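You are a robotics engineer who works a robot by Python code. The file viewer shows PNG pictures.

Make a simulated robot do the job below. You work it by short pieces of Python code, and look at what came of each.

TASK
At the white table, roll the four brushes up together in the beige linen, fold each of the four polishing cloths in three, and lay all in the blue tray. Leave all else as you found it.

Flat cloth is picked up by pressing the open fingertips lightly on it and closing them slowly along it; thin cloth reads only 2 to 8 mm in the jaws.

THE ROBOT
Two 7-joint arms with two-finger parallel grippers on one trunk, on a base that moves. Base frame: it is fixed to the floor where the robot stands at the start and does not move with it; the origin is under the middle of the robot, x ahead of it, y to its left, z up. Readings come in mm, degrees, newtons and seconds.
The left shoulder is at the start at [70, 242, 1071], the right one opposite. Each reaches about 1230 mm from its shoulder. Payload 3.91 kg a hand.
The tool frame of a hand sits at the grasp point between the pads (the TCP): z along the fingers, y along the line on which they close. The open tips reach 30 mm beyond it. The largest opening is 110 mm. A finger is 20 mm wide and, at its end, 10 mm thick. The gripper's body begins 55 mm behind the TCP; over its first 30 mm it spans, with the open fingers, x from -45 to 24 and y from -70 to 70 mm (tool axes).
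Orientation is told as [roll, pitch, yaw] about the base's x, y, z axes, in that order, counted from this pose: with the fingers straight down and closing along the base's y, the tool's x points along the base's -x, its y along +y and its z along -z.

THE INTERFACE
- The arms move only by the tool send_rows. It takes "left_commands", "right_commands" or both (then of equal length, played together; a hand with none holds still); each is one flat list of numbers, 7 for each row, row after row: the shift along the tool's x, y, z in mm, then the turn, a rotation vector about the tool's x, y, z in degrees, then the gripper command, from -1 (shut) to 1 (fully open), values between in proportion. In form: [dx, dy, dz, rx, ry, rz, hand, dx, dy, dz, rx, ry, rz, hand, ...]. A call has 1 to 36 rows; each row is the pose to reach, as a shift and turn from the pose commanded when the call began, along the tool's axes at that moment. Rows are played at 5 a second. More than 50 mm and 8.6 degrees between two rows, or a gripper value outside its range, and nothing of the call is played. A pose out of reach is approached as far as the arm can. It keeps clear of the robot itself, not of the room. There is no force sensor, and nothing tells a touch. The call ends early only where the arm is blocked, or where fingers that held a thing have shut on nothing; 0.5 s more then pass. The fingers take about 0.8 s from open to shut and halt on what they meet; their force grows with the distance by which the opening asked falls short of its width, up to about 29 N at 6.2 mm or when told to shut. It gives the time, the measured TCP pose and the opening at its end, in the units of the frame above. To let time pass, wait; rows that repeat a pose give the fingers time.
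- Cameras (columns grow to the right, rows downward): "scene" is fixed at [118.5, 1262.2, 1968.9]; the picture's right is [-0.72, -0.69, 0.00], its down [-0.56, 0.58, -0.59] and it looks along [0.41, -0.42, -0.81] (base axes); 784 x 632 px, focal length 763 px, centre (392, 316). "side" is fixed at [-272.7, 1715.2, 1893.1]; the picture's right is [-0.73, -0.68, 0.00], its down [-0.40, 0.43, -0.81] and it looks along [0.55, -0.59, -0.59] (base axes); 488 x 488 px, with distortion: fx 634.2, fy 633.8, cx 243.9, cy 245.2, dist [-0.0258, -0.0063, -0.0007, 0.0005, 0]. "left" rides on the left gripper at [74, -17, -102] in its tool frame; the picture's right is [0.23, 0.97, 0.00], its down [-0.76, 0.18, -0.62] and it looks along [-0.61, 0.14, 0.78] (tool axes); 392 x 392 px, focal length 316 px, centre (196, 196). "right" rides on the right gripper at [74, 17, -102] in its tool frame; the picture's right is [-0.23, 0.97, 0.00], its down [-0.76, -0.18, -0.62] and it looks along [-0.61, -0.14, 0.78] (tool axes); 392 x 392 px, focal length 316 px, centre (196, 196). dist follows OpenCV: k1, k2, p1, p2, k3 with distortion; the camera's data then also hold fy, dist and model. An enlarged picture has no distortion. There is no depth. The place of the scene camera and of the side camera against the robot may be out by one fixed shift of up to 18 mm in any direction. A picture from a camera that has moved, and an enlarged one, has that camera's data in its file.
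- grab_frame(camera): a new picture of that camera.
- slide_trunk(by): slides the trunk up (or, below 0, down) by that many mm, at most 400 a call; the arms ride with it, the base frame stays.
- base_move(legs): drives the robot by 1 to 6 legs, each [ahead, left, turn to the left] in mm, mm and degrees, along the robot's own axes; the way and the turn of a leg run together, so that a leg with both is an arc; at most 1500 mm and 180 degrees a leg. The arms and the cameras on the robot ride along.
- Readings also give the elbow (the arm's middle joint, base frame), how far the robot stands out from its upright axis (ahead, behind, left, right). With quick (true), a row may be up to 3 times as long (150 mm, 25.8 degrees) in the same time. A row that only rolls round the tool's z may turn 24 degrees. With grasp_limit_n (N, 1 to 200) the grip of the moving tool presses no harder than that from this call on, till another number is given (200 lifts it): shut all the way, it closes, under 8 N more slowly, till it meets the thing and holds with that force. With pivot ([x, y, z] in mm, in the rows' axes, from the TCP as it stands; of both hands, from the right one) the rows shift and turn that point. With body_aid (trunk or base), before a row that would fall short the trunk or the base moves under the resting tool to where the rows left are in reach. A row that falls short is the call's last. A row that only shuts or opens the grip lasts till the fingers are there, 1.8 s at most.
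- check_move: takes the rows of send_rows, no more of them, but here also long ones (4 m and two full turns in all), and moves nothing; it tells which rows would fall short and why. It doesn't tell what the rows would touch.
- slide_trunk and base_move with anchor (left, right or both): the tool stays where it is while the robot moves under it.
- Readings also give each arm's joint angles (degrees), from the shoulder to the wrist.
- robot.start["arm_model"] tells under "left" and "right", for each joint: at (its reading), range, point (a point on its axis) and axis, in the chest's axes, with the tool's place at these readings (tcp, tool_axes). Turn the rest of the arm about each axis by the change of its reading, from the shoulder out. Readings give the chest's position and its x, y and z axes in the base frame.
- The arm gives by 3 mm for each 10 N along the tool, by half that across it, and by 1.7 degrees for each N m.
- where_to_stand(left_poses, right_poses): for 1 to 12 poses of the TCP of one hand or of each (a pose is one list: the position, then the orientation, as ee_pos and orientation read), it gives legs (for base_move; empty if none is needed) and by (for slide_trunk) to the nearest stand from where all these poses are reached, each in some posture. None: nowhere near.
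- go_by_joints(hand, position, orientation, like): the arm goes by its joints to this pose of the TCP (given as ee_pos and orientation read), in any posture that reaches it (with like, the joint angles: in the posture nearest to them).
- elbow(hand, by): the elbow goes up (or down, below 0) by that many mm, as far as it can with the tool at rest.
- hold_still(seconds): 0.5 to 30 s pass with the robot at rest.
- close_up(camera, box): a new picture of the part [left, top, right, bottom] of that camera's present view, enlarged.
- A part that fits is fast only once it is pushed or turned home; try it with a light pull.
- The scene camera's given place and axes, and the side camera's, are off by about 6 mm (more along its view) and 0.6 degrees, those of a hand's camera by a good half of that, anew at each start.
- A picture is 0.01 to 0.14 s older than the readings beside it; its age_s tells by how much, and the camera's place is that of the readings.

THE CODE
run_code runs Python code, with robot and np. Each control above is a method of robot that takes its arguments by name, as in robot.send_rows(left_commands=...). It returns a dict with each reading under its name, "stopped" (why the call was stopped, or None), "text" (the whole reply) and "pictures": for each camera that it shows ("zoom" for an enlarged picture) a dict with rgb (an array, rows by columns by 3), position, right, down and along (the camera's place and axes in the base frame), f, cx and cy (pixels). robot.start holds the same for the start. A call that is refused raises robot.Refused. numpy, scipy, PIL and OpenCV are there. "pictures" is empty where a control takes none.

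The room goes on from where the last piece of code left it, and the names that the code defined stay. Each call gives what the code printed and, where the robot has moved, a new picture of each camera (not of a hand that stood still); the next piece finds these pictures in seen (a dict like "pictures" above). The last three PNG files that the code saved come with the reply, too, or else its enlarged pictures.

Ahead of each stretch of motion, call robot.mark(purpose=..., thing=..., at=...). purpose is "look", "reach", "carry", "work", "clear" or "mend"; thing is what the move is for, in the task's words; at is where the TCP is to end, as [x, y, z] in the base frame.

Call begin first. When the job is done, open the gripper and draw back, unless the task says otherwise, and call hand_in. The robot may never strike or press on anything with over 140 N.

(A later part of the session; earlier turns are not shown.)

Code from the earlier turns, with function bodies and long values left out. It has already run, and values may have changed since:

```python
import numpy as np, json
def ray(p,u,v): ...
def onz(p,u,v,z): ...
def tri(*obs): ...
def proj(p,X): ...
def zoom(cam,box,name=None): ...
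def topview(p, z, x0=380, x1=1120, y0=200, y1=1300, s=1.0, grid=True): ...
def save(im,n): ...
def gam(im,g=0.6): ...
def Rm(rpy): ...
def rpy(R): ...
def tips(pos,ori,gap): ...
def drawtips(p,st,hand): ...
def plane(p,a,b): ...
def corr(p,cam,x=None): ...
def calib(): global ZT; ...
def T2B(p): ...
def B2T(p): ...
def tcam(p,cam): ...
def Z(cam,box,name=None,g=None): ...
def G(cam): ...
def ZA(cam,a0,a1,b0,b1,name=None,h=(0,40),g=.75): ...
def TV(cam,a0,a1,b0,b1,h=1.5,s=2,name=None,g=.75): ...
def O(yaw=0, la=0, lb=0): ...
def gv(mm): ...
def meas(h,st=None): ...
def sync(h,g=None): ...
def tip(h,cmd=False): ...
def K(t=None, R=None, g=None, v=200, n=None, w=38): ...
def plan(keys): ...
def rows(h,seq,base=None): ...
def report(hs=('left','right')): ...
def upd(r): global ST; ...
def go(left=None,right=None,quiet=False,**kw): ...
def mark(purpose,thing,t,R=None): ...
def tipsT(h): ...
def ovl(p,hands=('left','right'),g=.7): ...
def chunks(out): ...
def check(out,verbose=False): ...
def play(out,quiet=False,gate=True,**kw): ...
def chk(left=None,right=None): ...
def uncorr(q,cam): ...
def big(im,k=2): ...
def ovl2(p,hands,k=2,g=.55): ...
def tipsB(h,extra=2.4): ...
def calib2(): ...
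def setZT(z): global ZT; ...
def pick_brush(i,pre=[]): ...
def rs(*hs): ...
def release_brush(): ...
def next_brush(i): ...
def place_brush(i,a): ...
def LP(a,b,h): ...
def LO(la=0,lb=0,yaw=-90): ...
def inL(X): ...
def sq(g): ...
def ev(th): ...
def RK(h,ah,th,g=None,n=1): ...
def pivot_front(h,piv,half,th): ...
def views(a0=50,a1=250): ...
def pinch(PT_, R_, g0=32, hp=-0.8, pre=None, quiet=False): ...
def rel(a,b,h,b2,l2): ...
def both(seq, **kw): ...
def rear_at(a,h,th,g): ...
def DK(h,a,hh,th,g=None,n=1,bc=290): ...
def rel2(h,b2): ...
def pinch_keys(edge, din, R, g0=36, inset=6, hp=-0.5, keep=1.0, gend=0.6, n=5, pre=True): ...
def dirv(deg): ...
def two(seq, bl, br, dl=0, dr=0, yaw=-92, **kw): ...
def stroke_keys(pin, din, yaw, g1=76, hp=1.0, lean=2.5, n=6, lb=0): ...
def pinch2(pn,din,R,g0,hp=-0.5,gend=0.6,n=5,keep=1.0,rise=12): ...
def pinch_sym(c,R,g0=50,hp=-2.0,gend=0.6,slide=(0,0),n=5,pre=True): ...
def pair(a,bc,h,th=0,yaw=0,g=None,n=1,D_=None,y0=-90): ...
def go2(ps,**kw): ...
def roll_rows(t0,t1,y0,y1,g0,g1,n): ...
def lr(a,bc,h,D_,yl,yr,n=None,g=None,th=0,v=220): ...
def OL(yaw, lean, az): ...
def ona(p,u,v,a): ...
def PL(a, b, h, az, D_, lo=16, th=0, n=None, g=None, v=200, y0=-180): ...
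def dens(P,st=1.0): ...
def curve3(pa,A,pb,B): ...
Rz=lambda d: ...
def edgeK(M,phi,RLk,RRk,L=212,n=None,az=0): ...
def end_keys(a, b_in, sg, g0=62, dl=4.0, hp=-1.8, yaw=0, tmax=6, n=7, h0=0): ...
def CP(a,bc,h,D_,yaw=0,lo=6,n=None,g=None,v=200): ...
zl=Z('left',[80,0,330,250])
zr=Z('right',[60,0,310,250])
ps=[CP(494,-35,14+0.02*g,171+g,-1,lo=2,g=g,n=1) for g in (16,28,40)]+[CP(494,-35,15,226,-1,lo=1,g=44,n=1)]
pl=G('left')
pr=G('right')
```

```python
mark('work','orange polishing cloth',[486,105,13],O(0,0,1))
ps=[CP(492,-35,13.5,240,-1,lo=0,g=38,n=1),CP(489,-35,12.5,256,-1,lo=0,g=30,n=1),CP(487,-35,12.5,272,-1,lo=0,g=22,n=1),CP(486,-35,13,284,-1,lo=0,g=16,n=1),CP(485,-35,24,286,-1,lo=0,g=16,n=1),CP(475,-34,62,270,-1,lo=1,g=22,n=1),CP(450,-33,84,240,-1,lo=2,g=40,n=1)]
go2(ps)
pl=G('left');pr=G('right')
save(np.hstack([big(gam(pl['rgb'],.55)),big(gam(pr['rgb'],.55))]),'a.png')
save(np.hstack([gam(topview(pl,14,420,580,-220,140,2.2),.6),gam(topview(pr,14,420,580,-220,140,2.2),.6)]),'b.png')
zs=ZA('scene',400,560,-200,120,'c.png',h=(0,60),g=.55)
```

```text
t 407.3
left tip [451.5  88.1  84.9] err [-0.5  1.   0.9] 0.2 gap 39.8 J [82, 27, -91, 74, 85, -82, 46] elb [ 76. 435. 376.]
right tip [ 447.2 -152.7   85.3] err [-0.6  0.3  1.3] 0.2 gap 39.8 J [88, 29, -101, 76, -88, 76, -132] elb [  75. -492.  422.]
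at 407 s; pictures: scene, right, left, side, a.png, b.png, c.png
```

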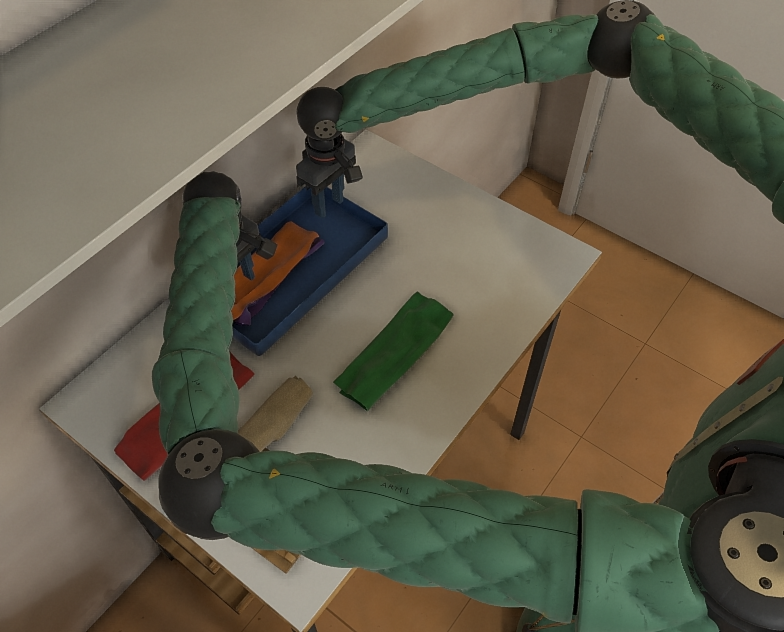

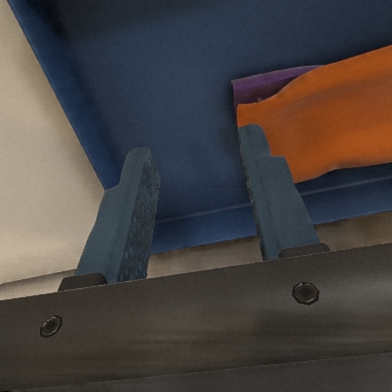

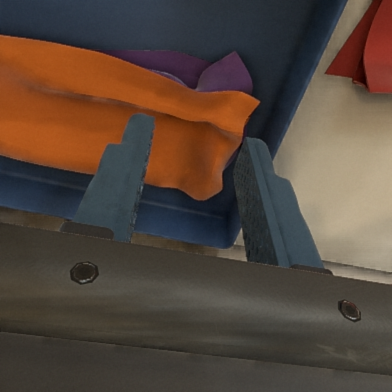

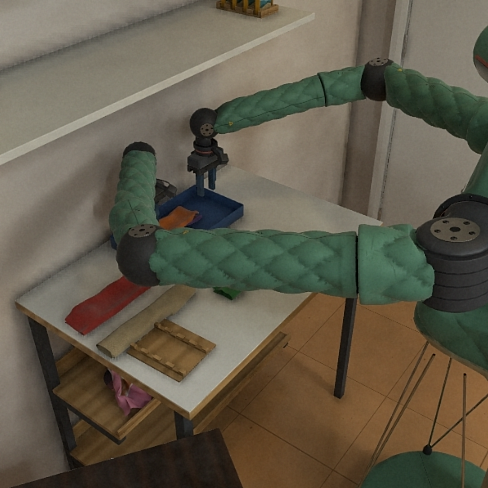

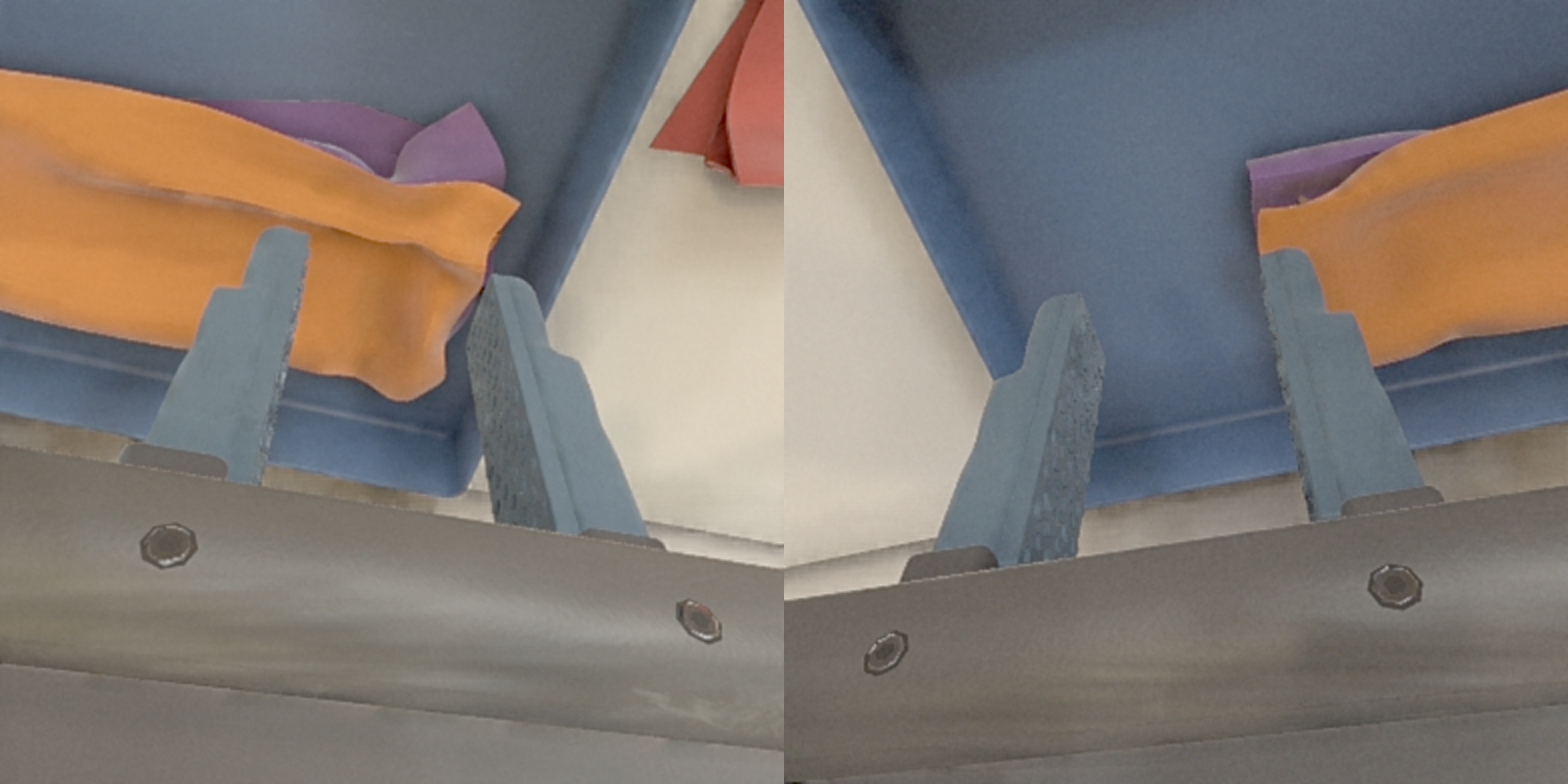

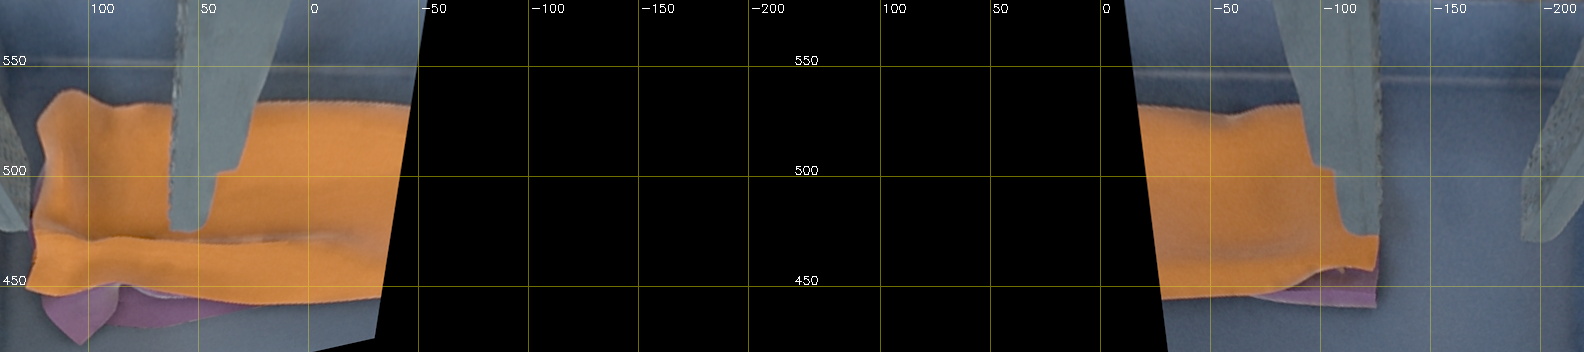

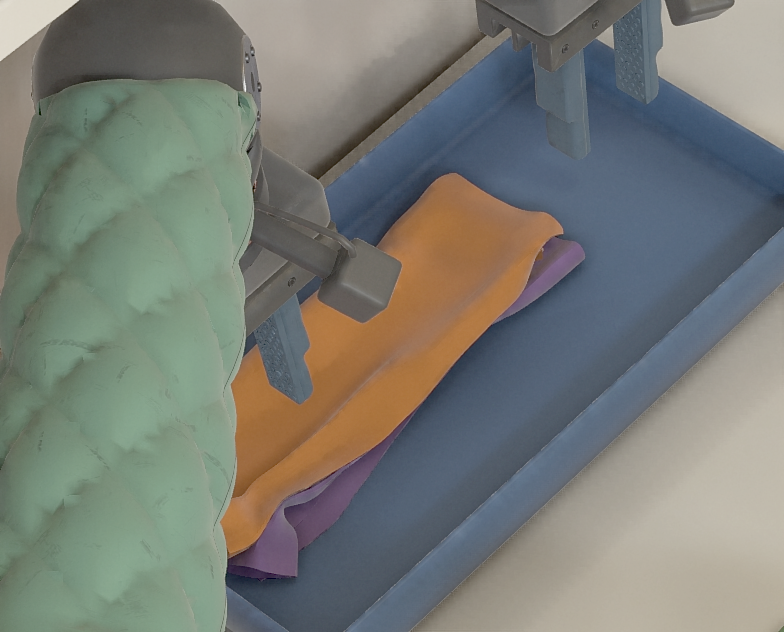

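```python
mark('reach','green polishing cloth',[182,88,45],O(0,0,3))
go(left=[K([300,88,84],O(0,0,3),g=56,v=250),K([200,88,62],g=62,v=250),K([182,88,45],n=1)],right=[K([300,-135,84],O(0,0,-3),g=56,v=250),K([200,-122,62],g=62,v=250),K([182,-121,45],n=1)])
pl=G('left');pr=G('right')
save(np.hstack([big(gam(pl['rgb'],.55)),big(gam(pr['rgb'],.55))]),'a.png')
save(np.hstack([gam(topview(pl,3,100,260,-20,150,3.5),.6),gam(topview(pr,3,100,260,-200,-30,3.5),.6)]),'b.png')
zs=ZA('scene',420,560,-150,140,'c.png',h=(0,50),g=.55)
```

```text
t 410.5
left tip [182.8  88.3  45.1] err [0.9 0.3 0.1] 0.1 gap 62.7 J [77, 42, -94, 114, 76, -79, 73] elb [ -6. 561. 350.]
right tip [ 182.3 -120.6   45.2] err [0.6 0.4 0.2] 0.5 gap 62.4 J [87, 41, -106, 114, -99, 71, -105] elb [  17. -586.  414.]
at 410 s; pictures: scene, right, left, side, a.png, b.png, c.png
```

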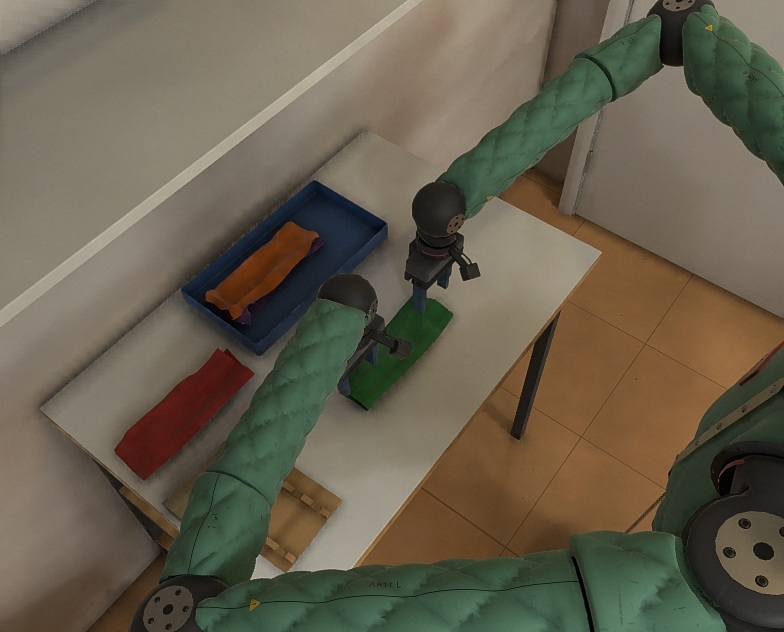

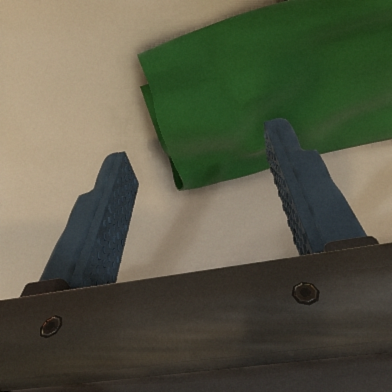

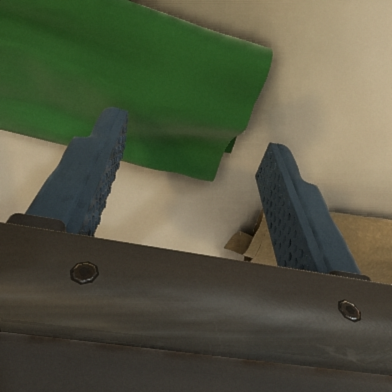

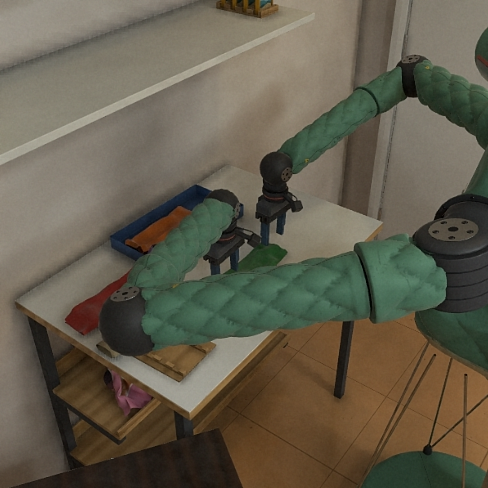

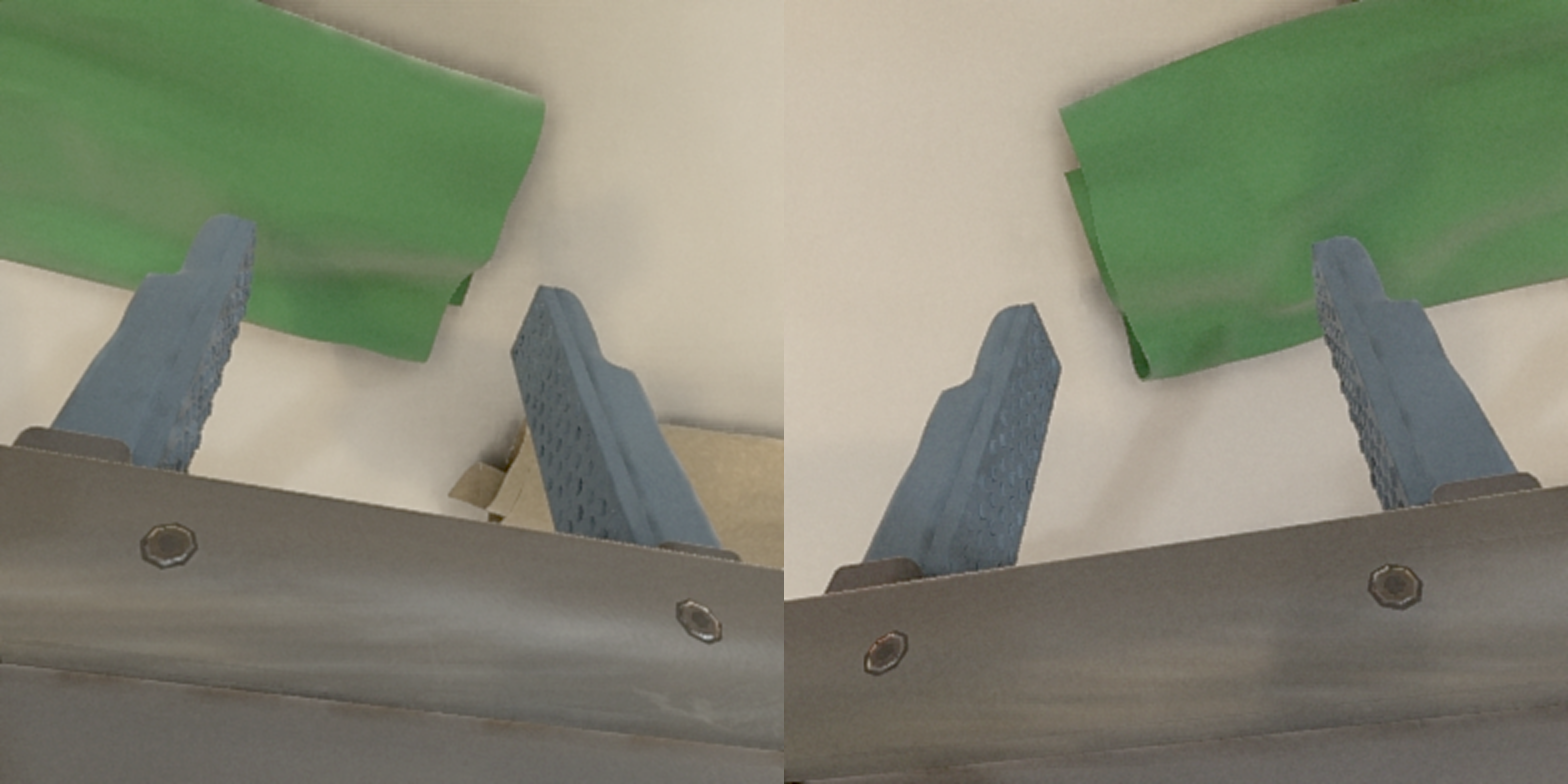

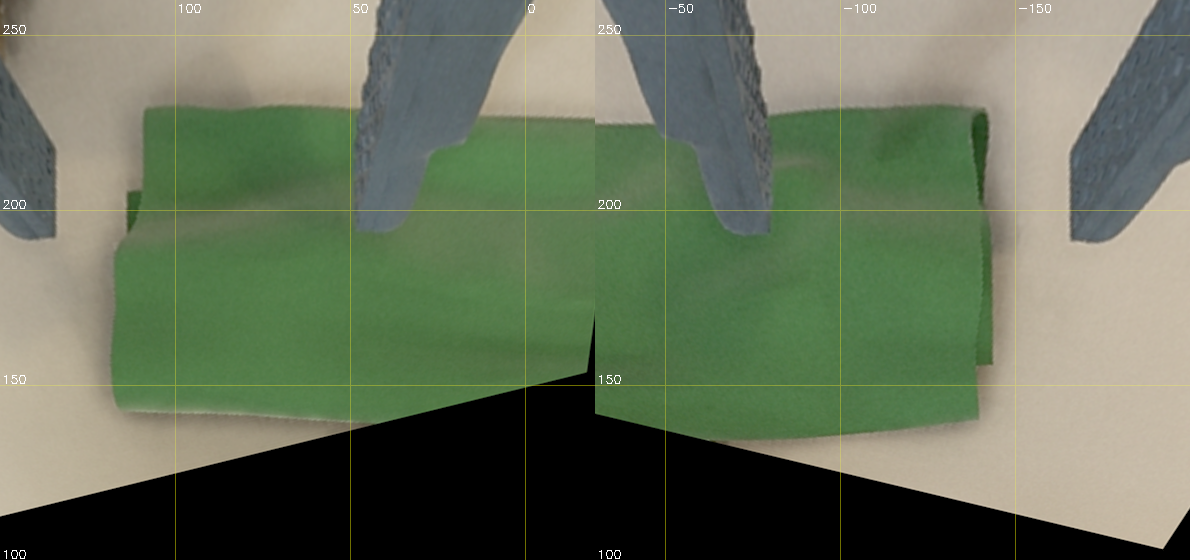

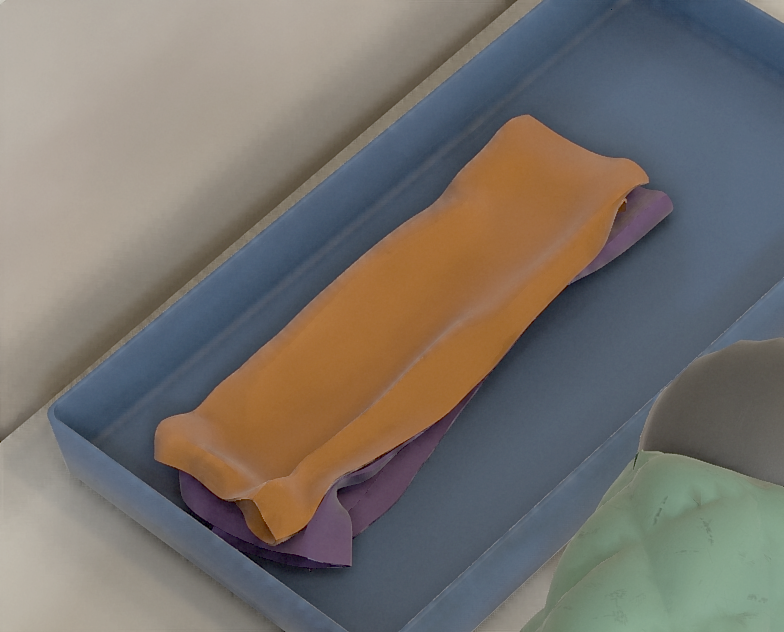

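```python
z1=ZA('scene',430,545,60,135,'a.png',h=(5,40),g=.55)
z2=ZA('side',430,545,60,135,None,h=(5,40));save(big(gam(z2['rgb'],.55)),'b.png')
z3=ZA('scene',430,545,-135,-60,'c.png',h=(5,40),g=.55)
```

```text
at 410 s; pictures: a.png, b.png, c.png
```

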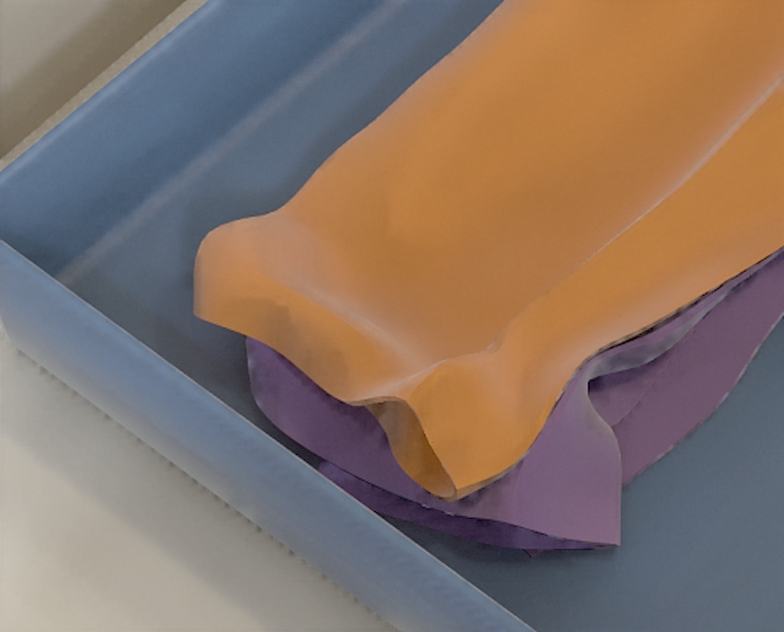

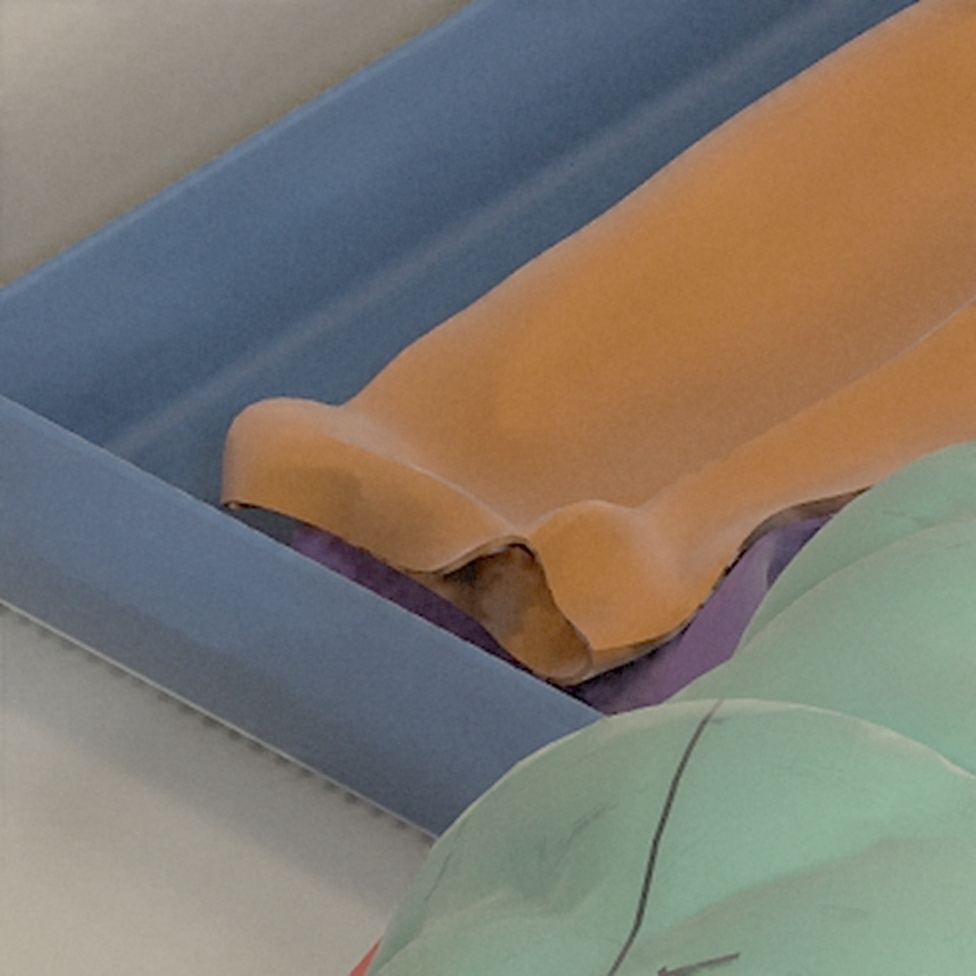

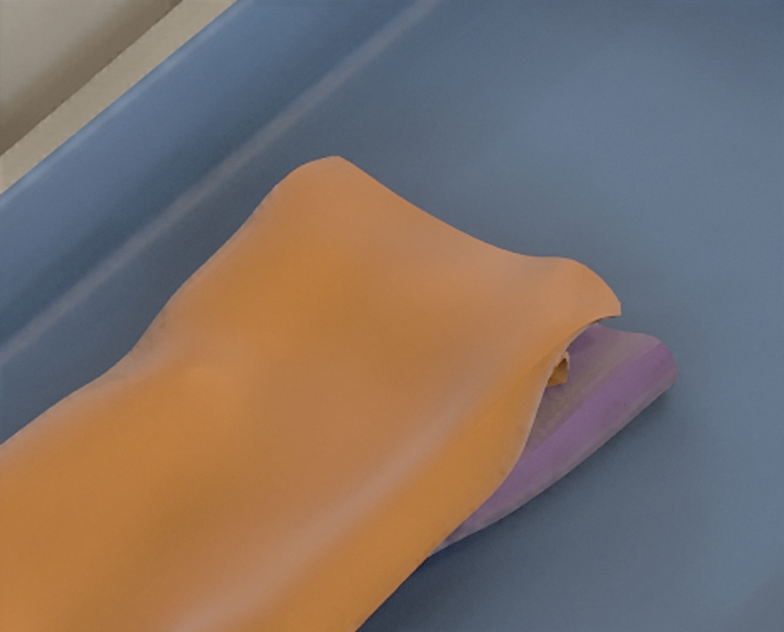

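```python
print('far corner',tri((z1,196,316),(z2,222/2,503/2)))
print('ridge',tri((z1,230,222),(z2,280/2,398/2)))
print('near corner',tri((z1,455,492),(z2,591/2,655/2)))
print('mid edge',tri((z1,352,403),(z2,435/2,572/2)))
print('top edge',tri((z1,398,398),(z2,520/2,538/2)))
z4=ZA('side',430,545,-135,-60,None,h=(5,40));save(big(gam(z4['rgb'],.55)),'b.png')
```

```text
far corner (array([519.9, 120.6,  20.3]), [0.0, 0.0])
ridge (array([527.7, 101.6,  24.6]), [0.6, 0.6])
near corner (array([443.2, 124.3,  30.2]), [0.3, 0.3])
mid edge (array([476.6, 120.2,  27. ]), [0.5, 0.5])
top edge (array([461.7, 118.4,  38.7]), [0.5, 0.5])
at 410 s; pictures: b.png
```

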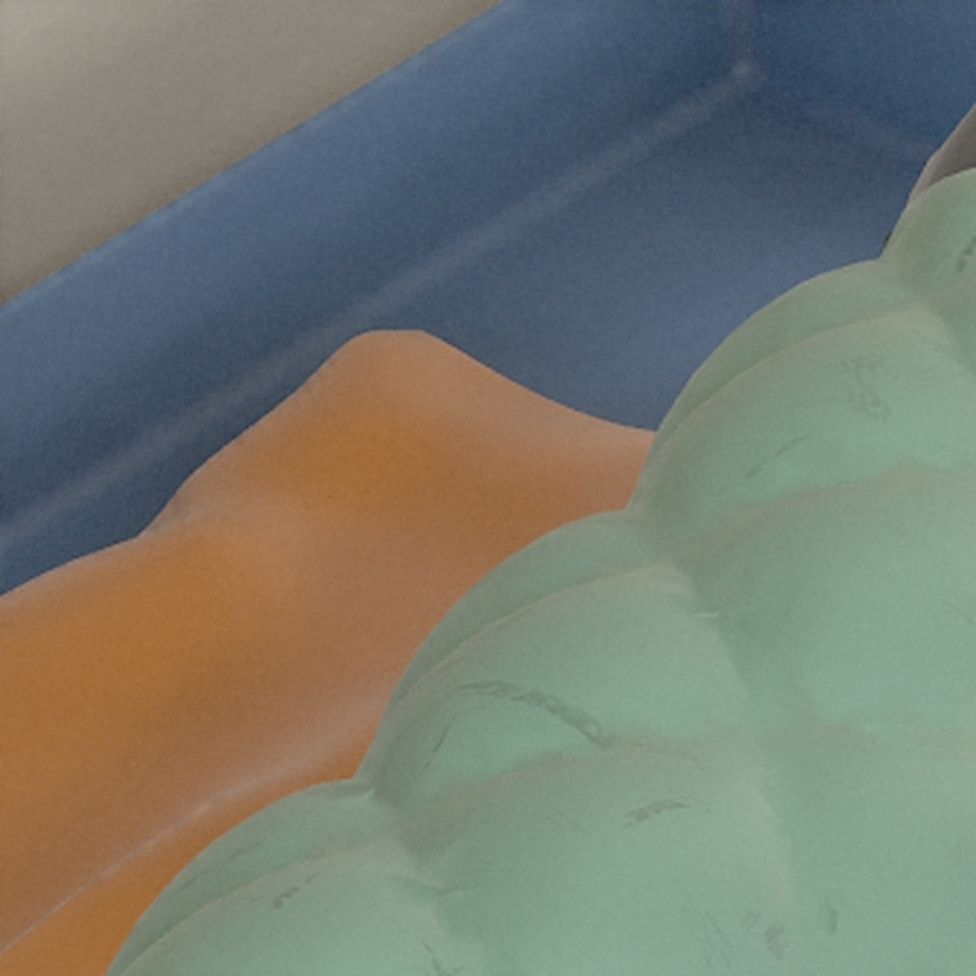

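```python
report()
```

```text
left tip [182.8  88.3  45.1] err [0.9 0.3 0.1] 0.1 gap 62.7 J [77, 42, -94, 114, 76, -79, 73] elb [ -6. 561. 350.]
right tip [ 182.3 -120.6   45.2] err [0.6 0.4 0.2] 0.5 gap 62.4 J [87, 41, -106, 114, -99, 71, -105] elb [  17. -586.  414.]
at 410 s; pictures: none, as the robot has not moved
```

```python
p=G('scene'); save(gam(p['rgb'],.75),'s.png')
l=G('left');r=G('right')
save(np.hstack([big(gam(l['rgb'],.75),2),big(gam(r['rgb'],.75),2)]),'h.png')
TV('scene',100,600,-260,460,h=4,s=1.6,name='tv.png')
```

```text
at 410 s; pictures: s.png, h.png, tv.png
```

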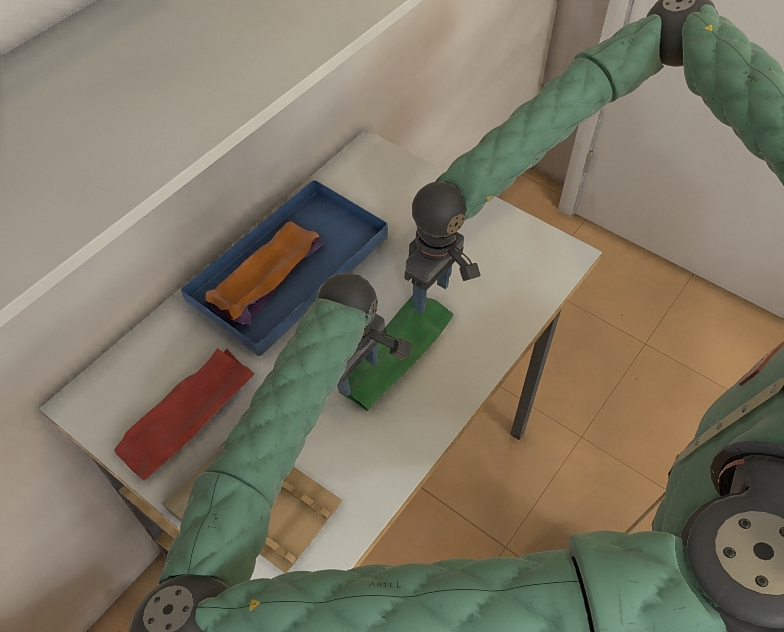

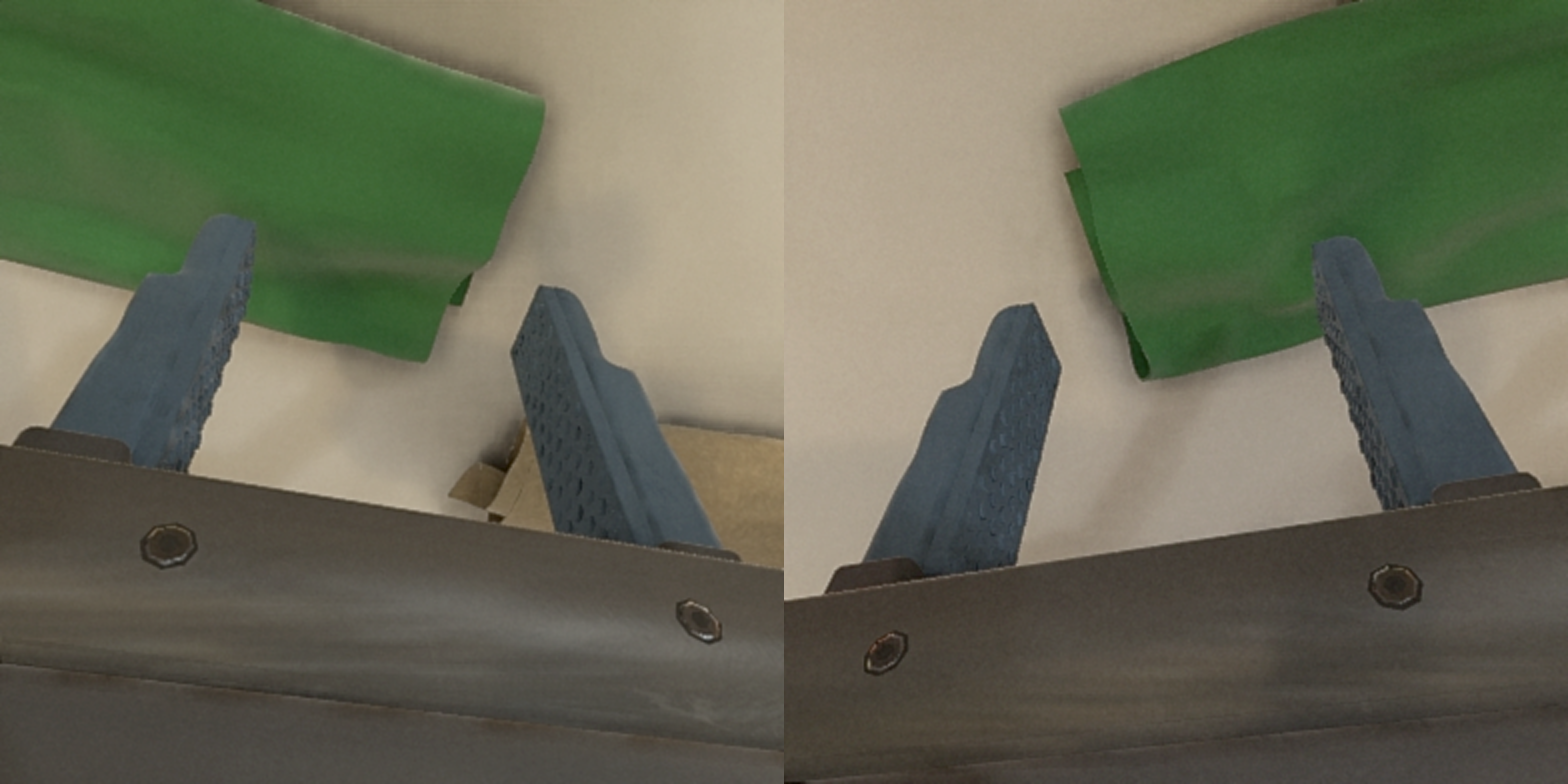

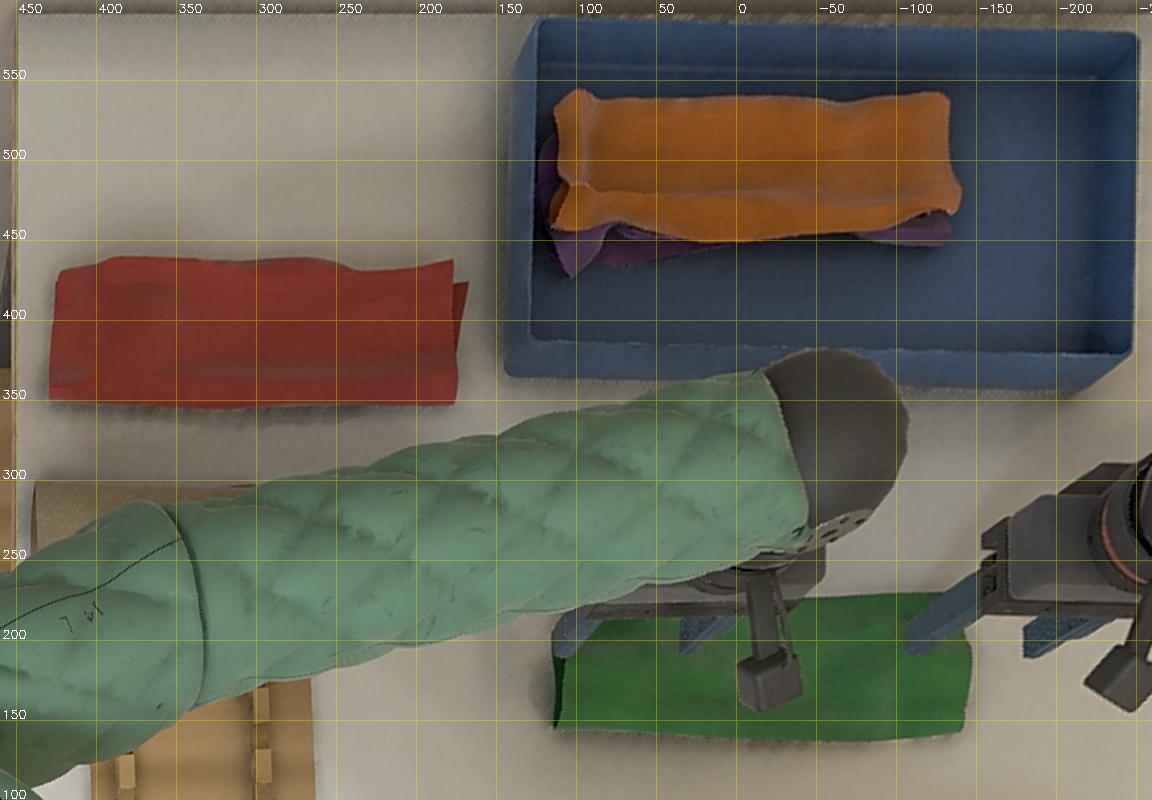

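```python
mark('reach','green polishing cloth (folded)',[181,66,0])
go(left=end_keys(181,62,1,g0=59,dl=3), right=end_keys(182,-87,-1,g0=60,dl=3))
l=G('left');r=G('right')
save(np.hstack([big(gam(l['rgb'],.75),2),big(gam(r['rgb'],.75),2)]),'h.png')
ZA('scene',110,260,-170,150,'s.png')
ZA('side',110,260,-170,150,'d.png')
```

```text
t 413.7
left tip [182.   65.4   2.7] err [1.1 0.9 1.5] 0.3 gap 4.5 J [73, 41, -95, 112, 74, -75, 73] elb [ -3. 547. 320.]
right tip [182.1 -89.8   2.5] err [ 0.2 -0.2  1.3] 0.4 gap 8.7 J [83, 38, -106, 112, -102, 67, -104] elb [  28. -566.  382.]
at 414 s; pictures: scene, right, left, side, h.png, s.png, d.png
```

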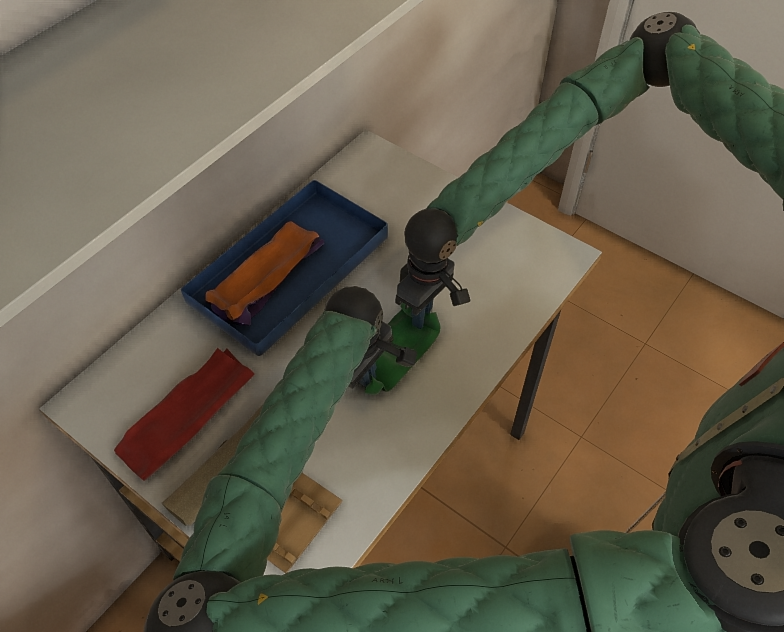

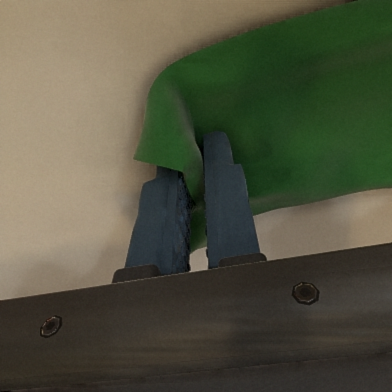

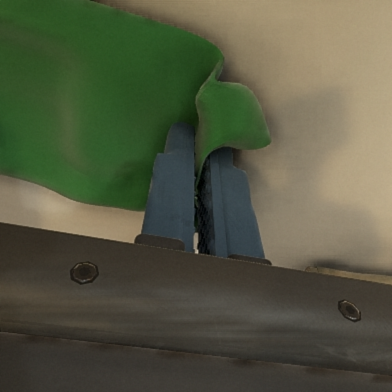

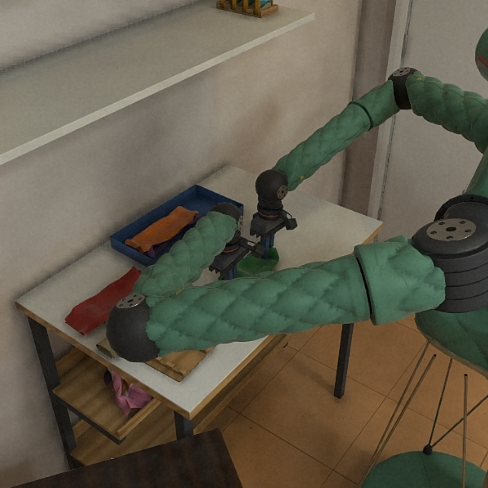

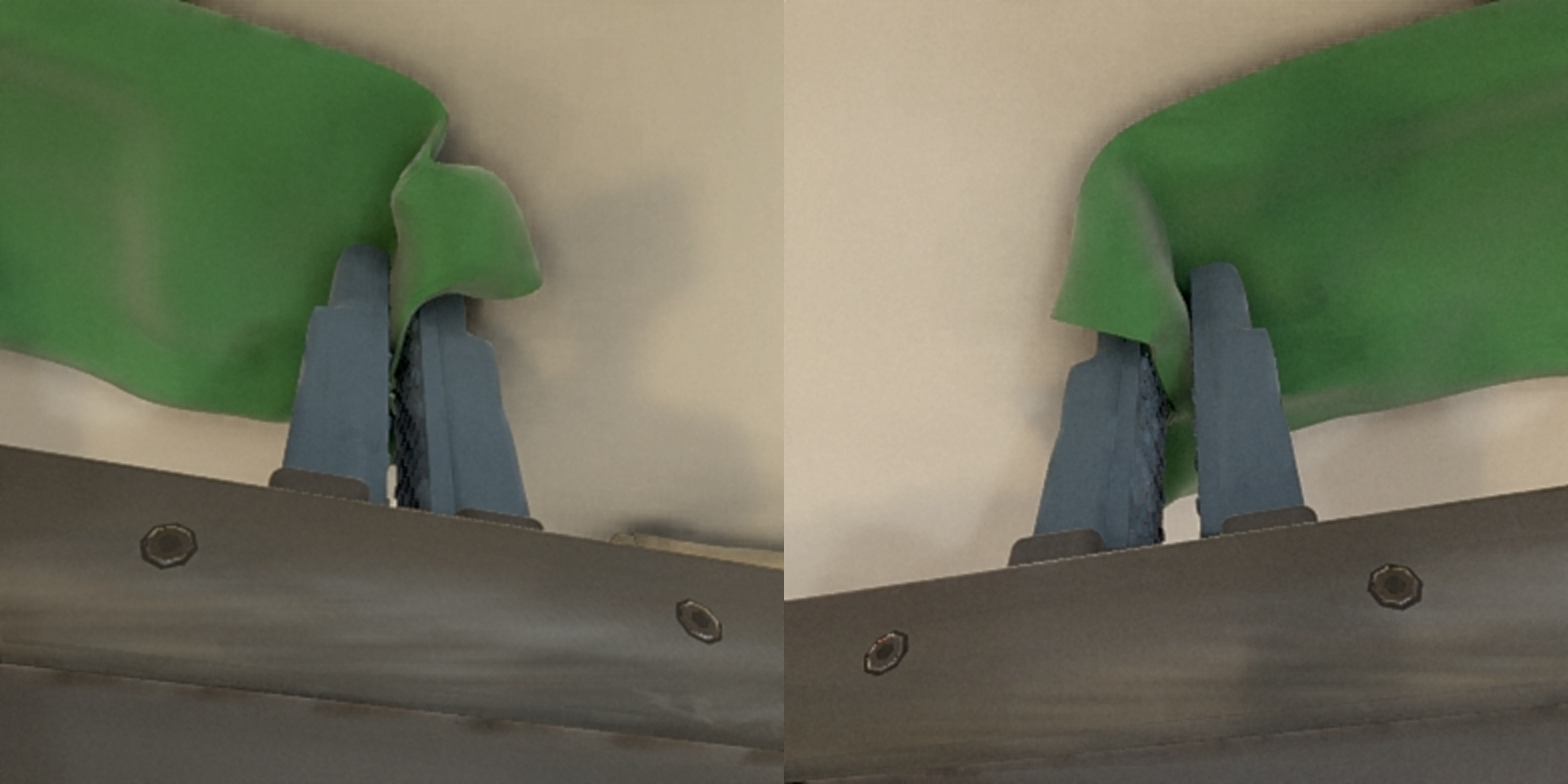

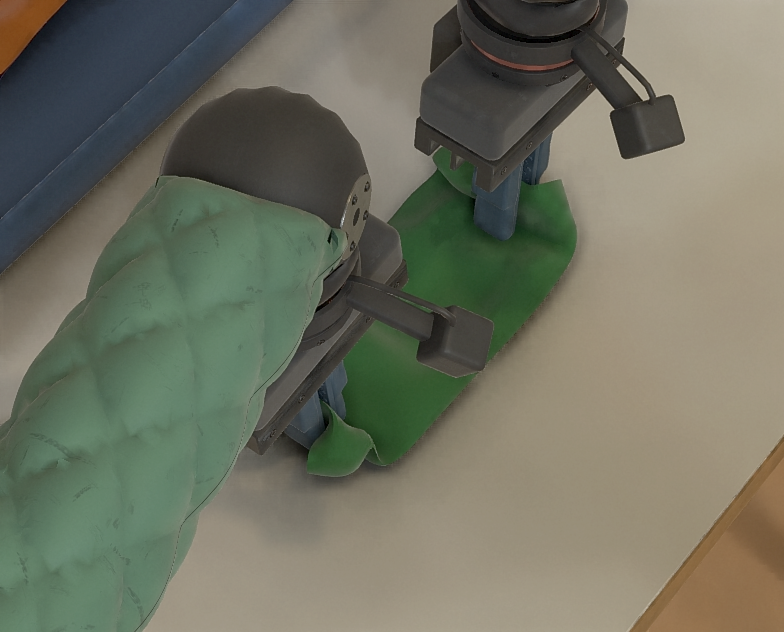

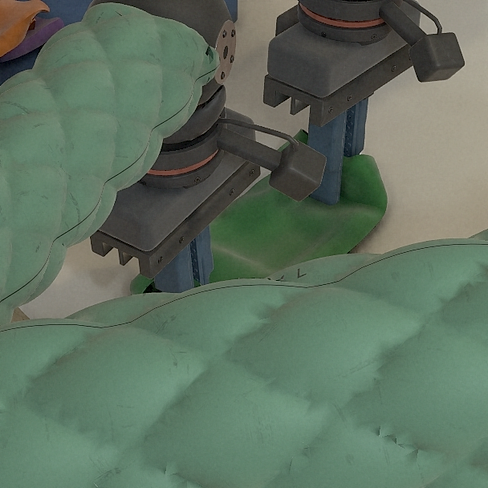

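```python
mark('carry','green polishing cloth (folded)',[490,60,30])
go2([CP(182,-12,14,158,lo=5,n=2),CP(184,-12,45,162,lo=6,n=2),CP(215,-14,85,165,lo=6,n=3)])
l=G('left');r=G('right')
save(np.hstack([big(gam(l['rgb'],.75),2),big(gam(r['rgb'],.75),2)]),'h.png')
ZA('scene',140,290,-150,130,'s.png',h=(0,110))
ZA('side',140,290,-150,130,'d.png',h=(0,110))
```

```text
t 415.6
left tip [215.1  69.1  85. ] err [ 0.2  0.6 -0. ] 0.3 gap 4.5 J [79, 41, -92, 111, 81, -79, 71] elb [  7. 549. 362.]
right tip [215.5 -96.   86.4] err [0.6 0.5 1.4] 0.2 gap 8.1 J [88, 39, -103, 111, -95, 71, -107] elb [  28. -573.  426.]
at 416 s; pictures: scene, right, left, side, h.png, s.png, d.png
```

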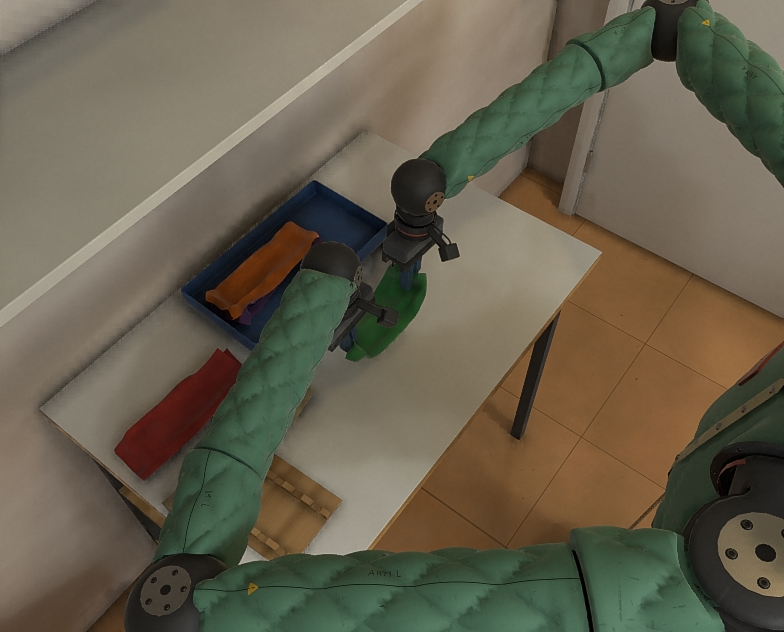

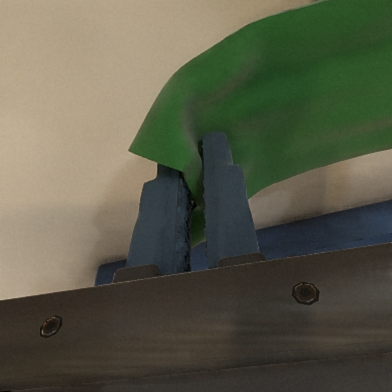

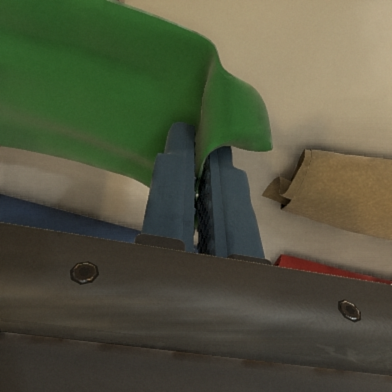

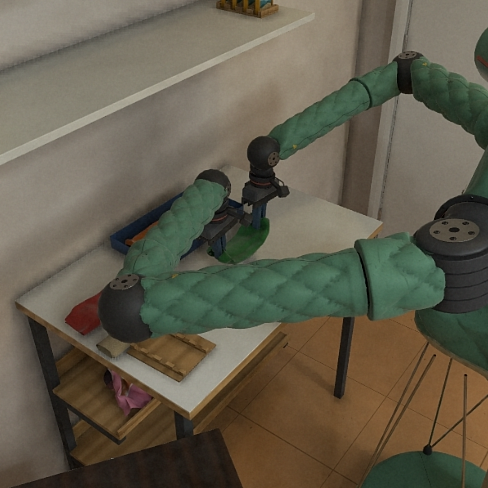

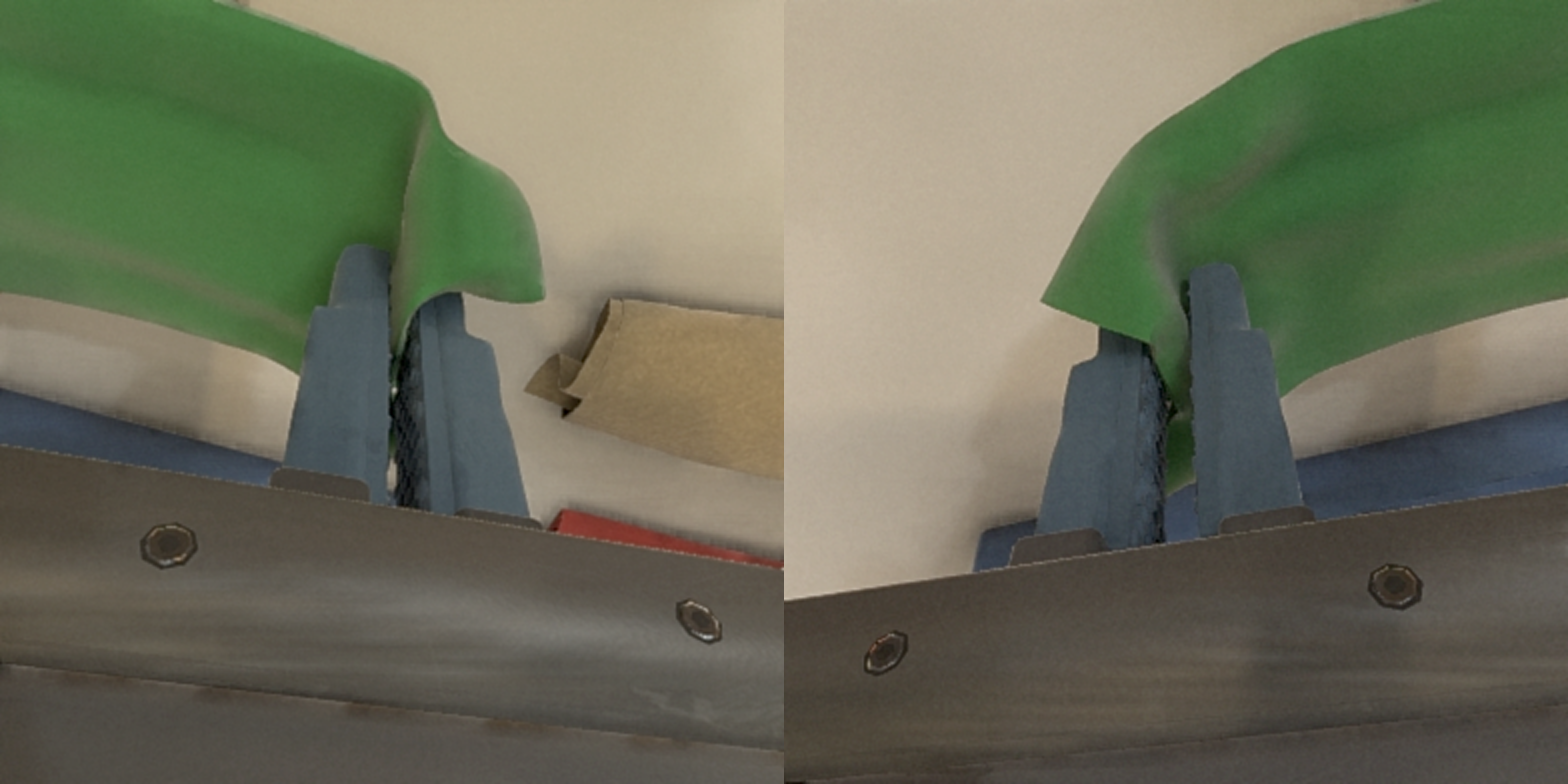

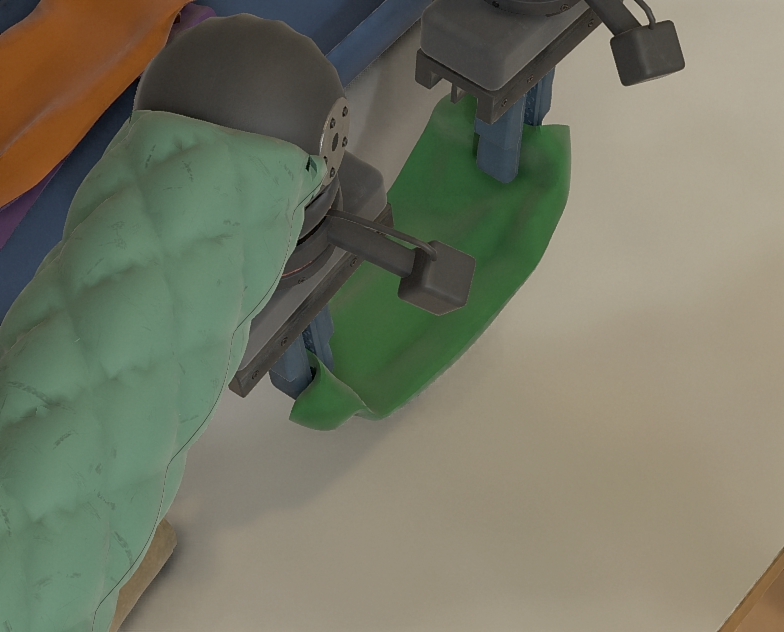

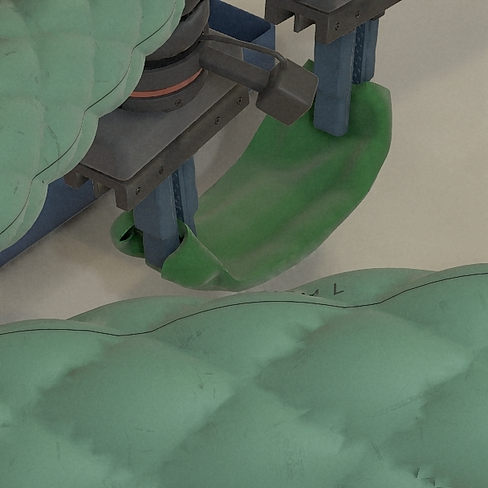

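```python
s=ZA('scene',140,290,-150,130,None,h=(0,110))
d=ZA('side',140,290,-150,130,None,h=(0,110))
```

```text
at 416 s; pictures: 977_zoom.png, 979_zoom.png
```

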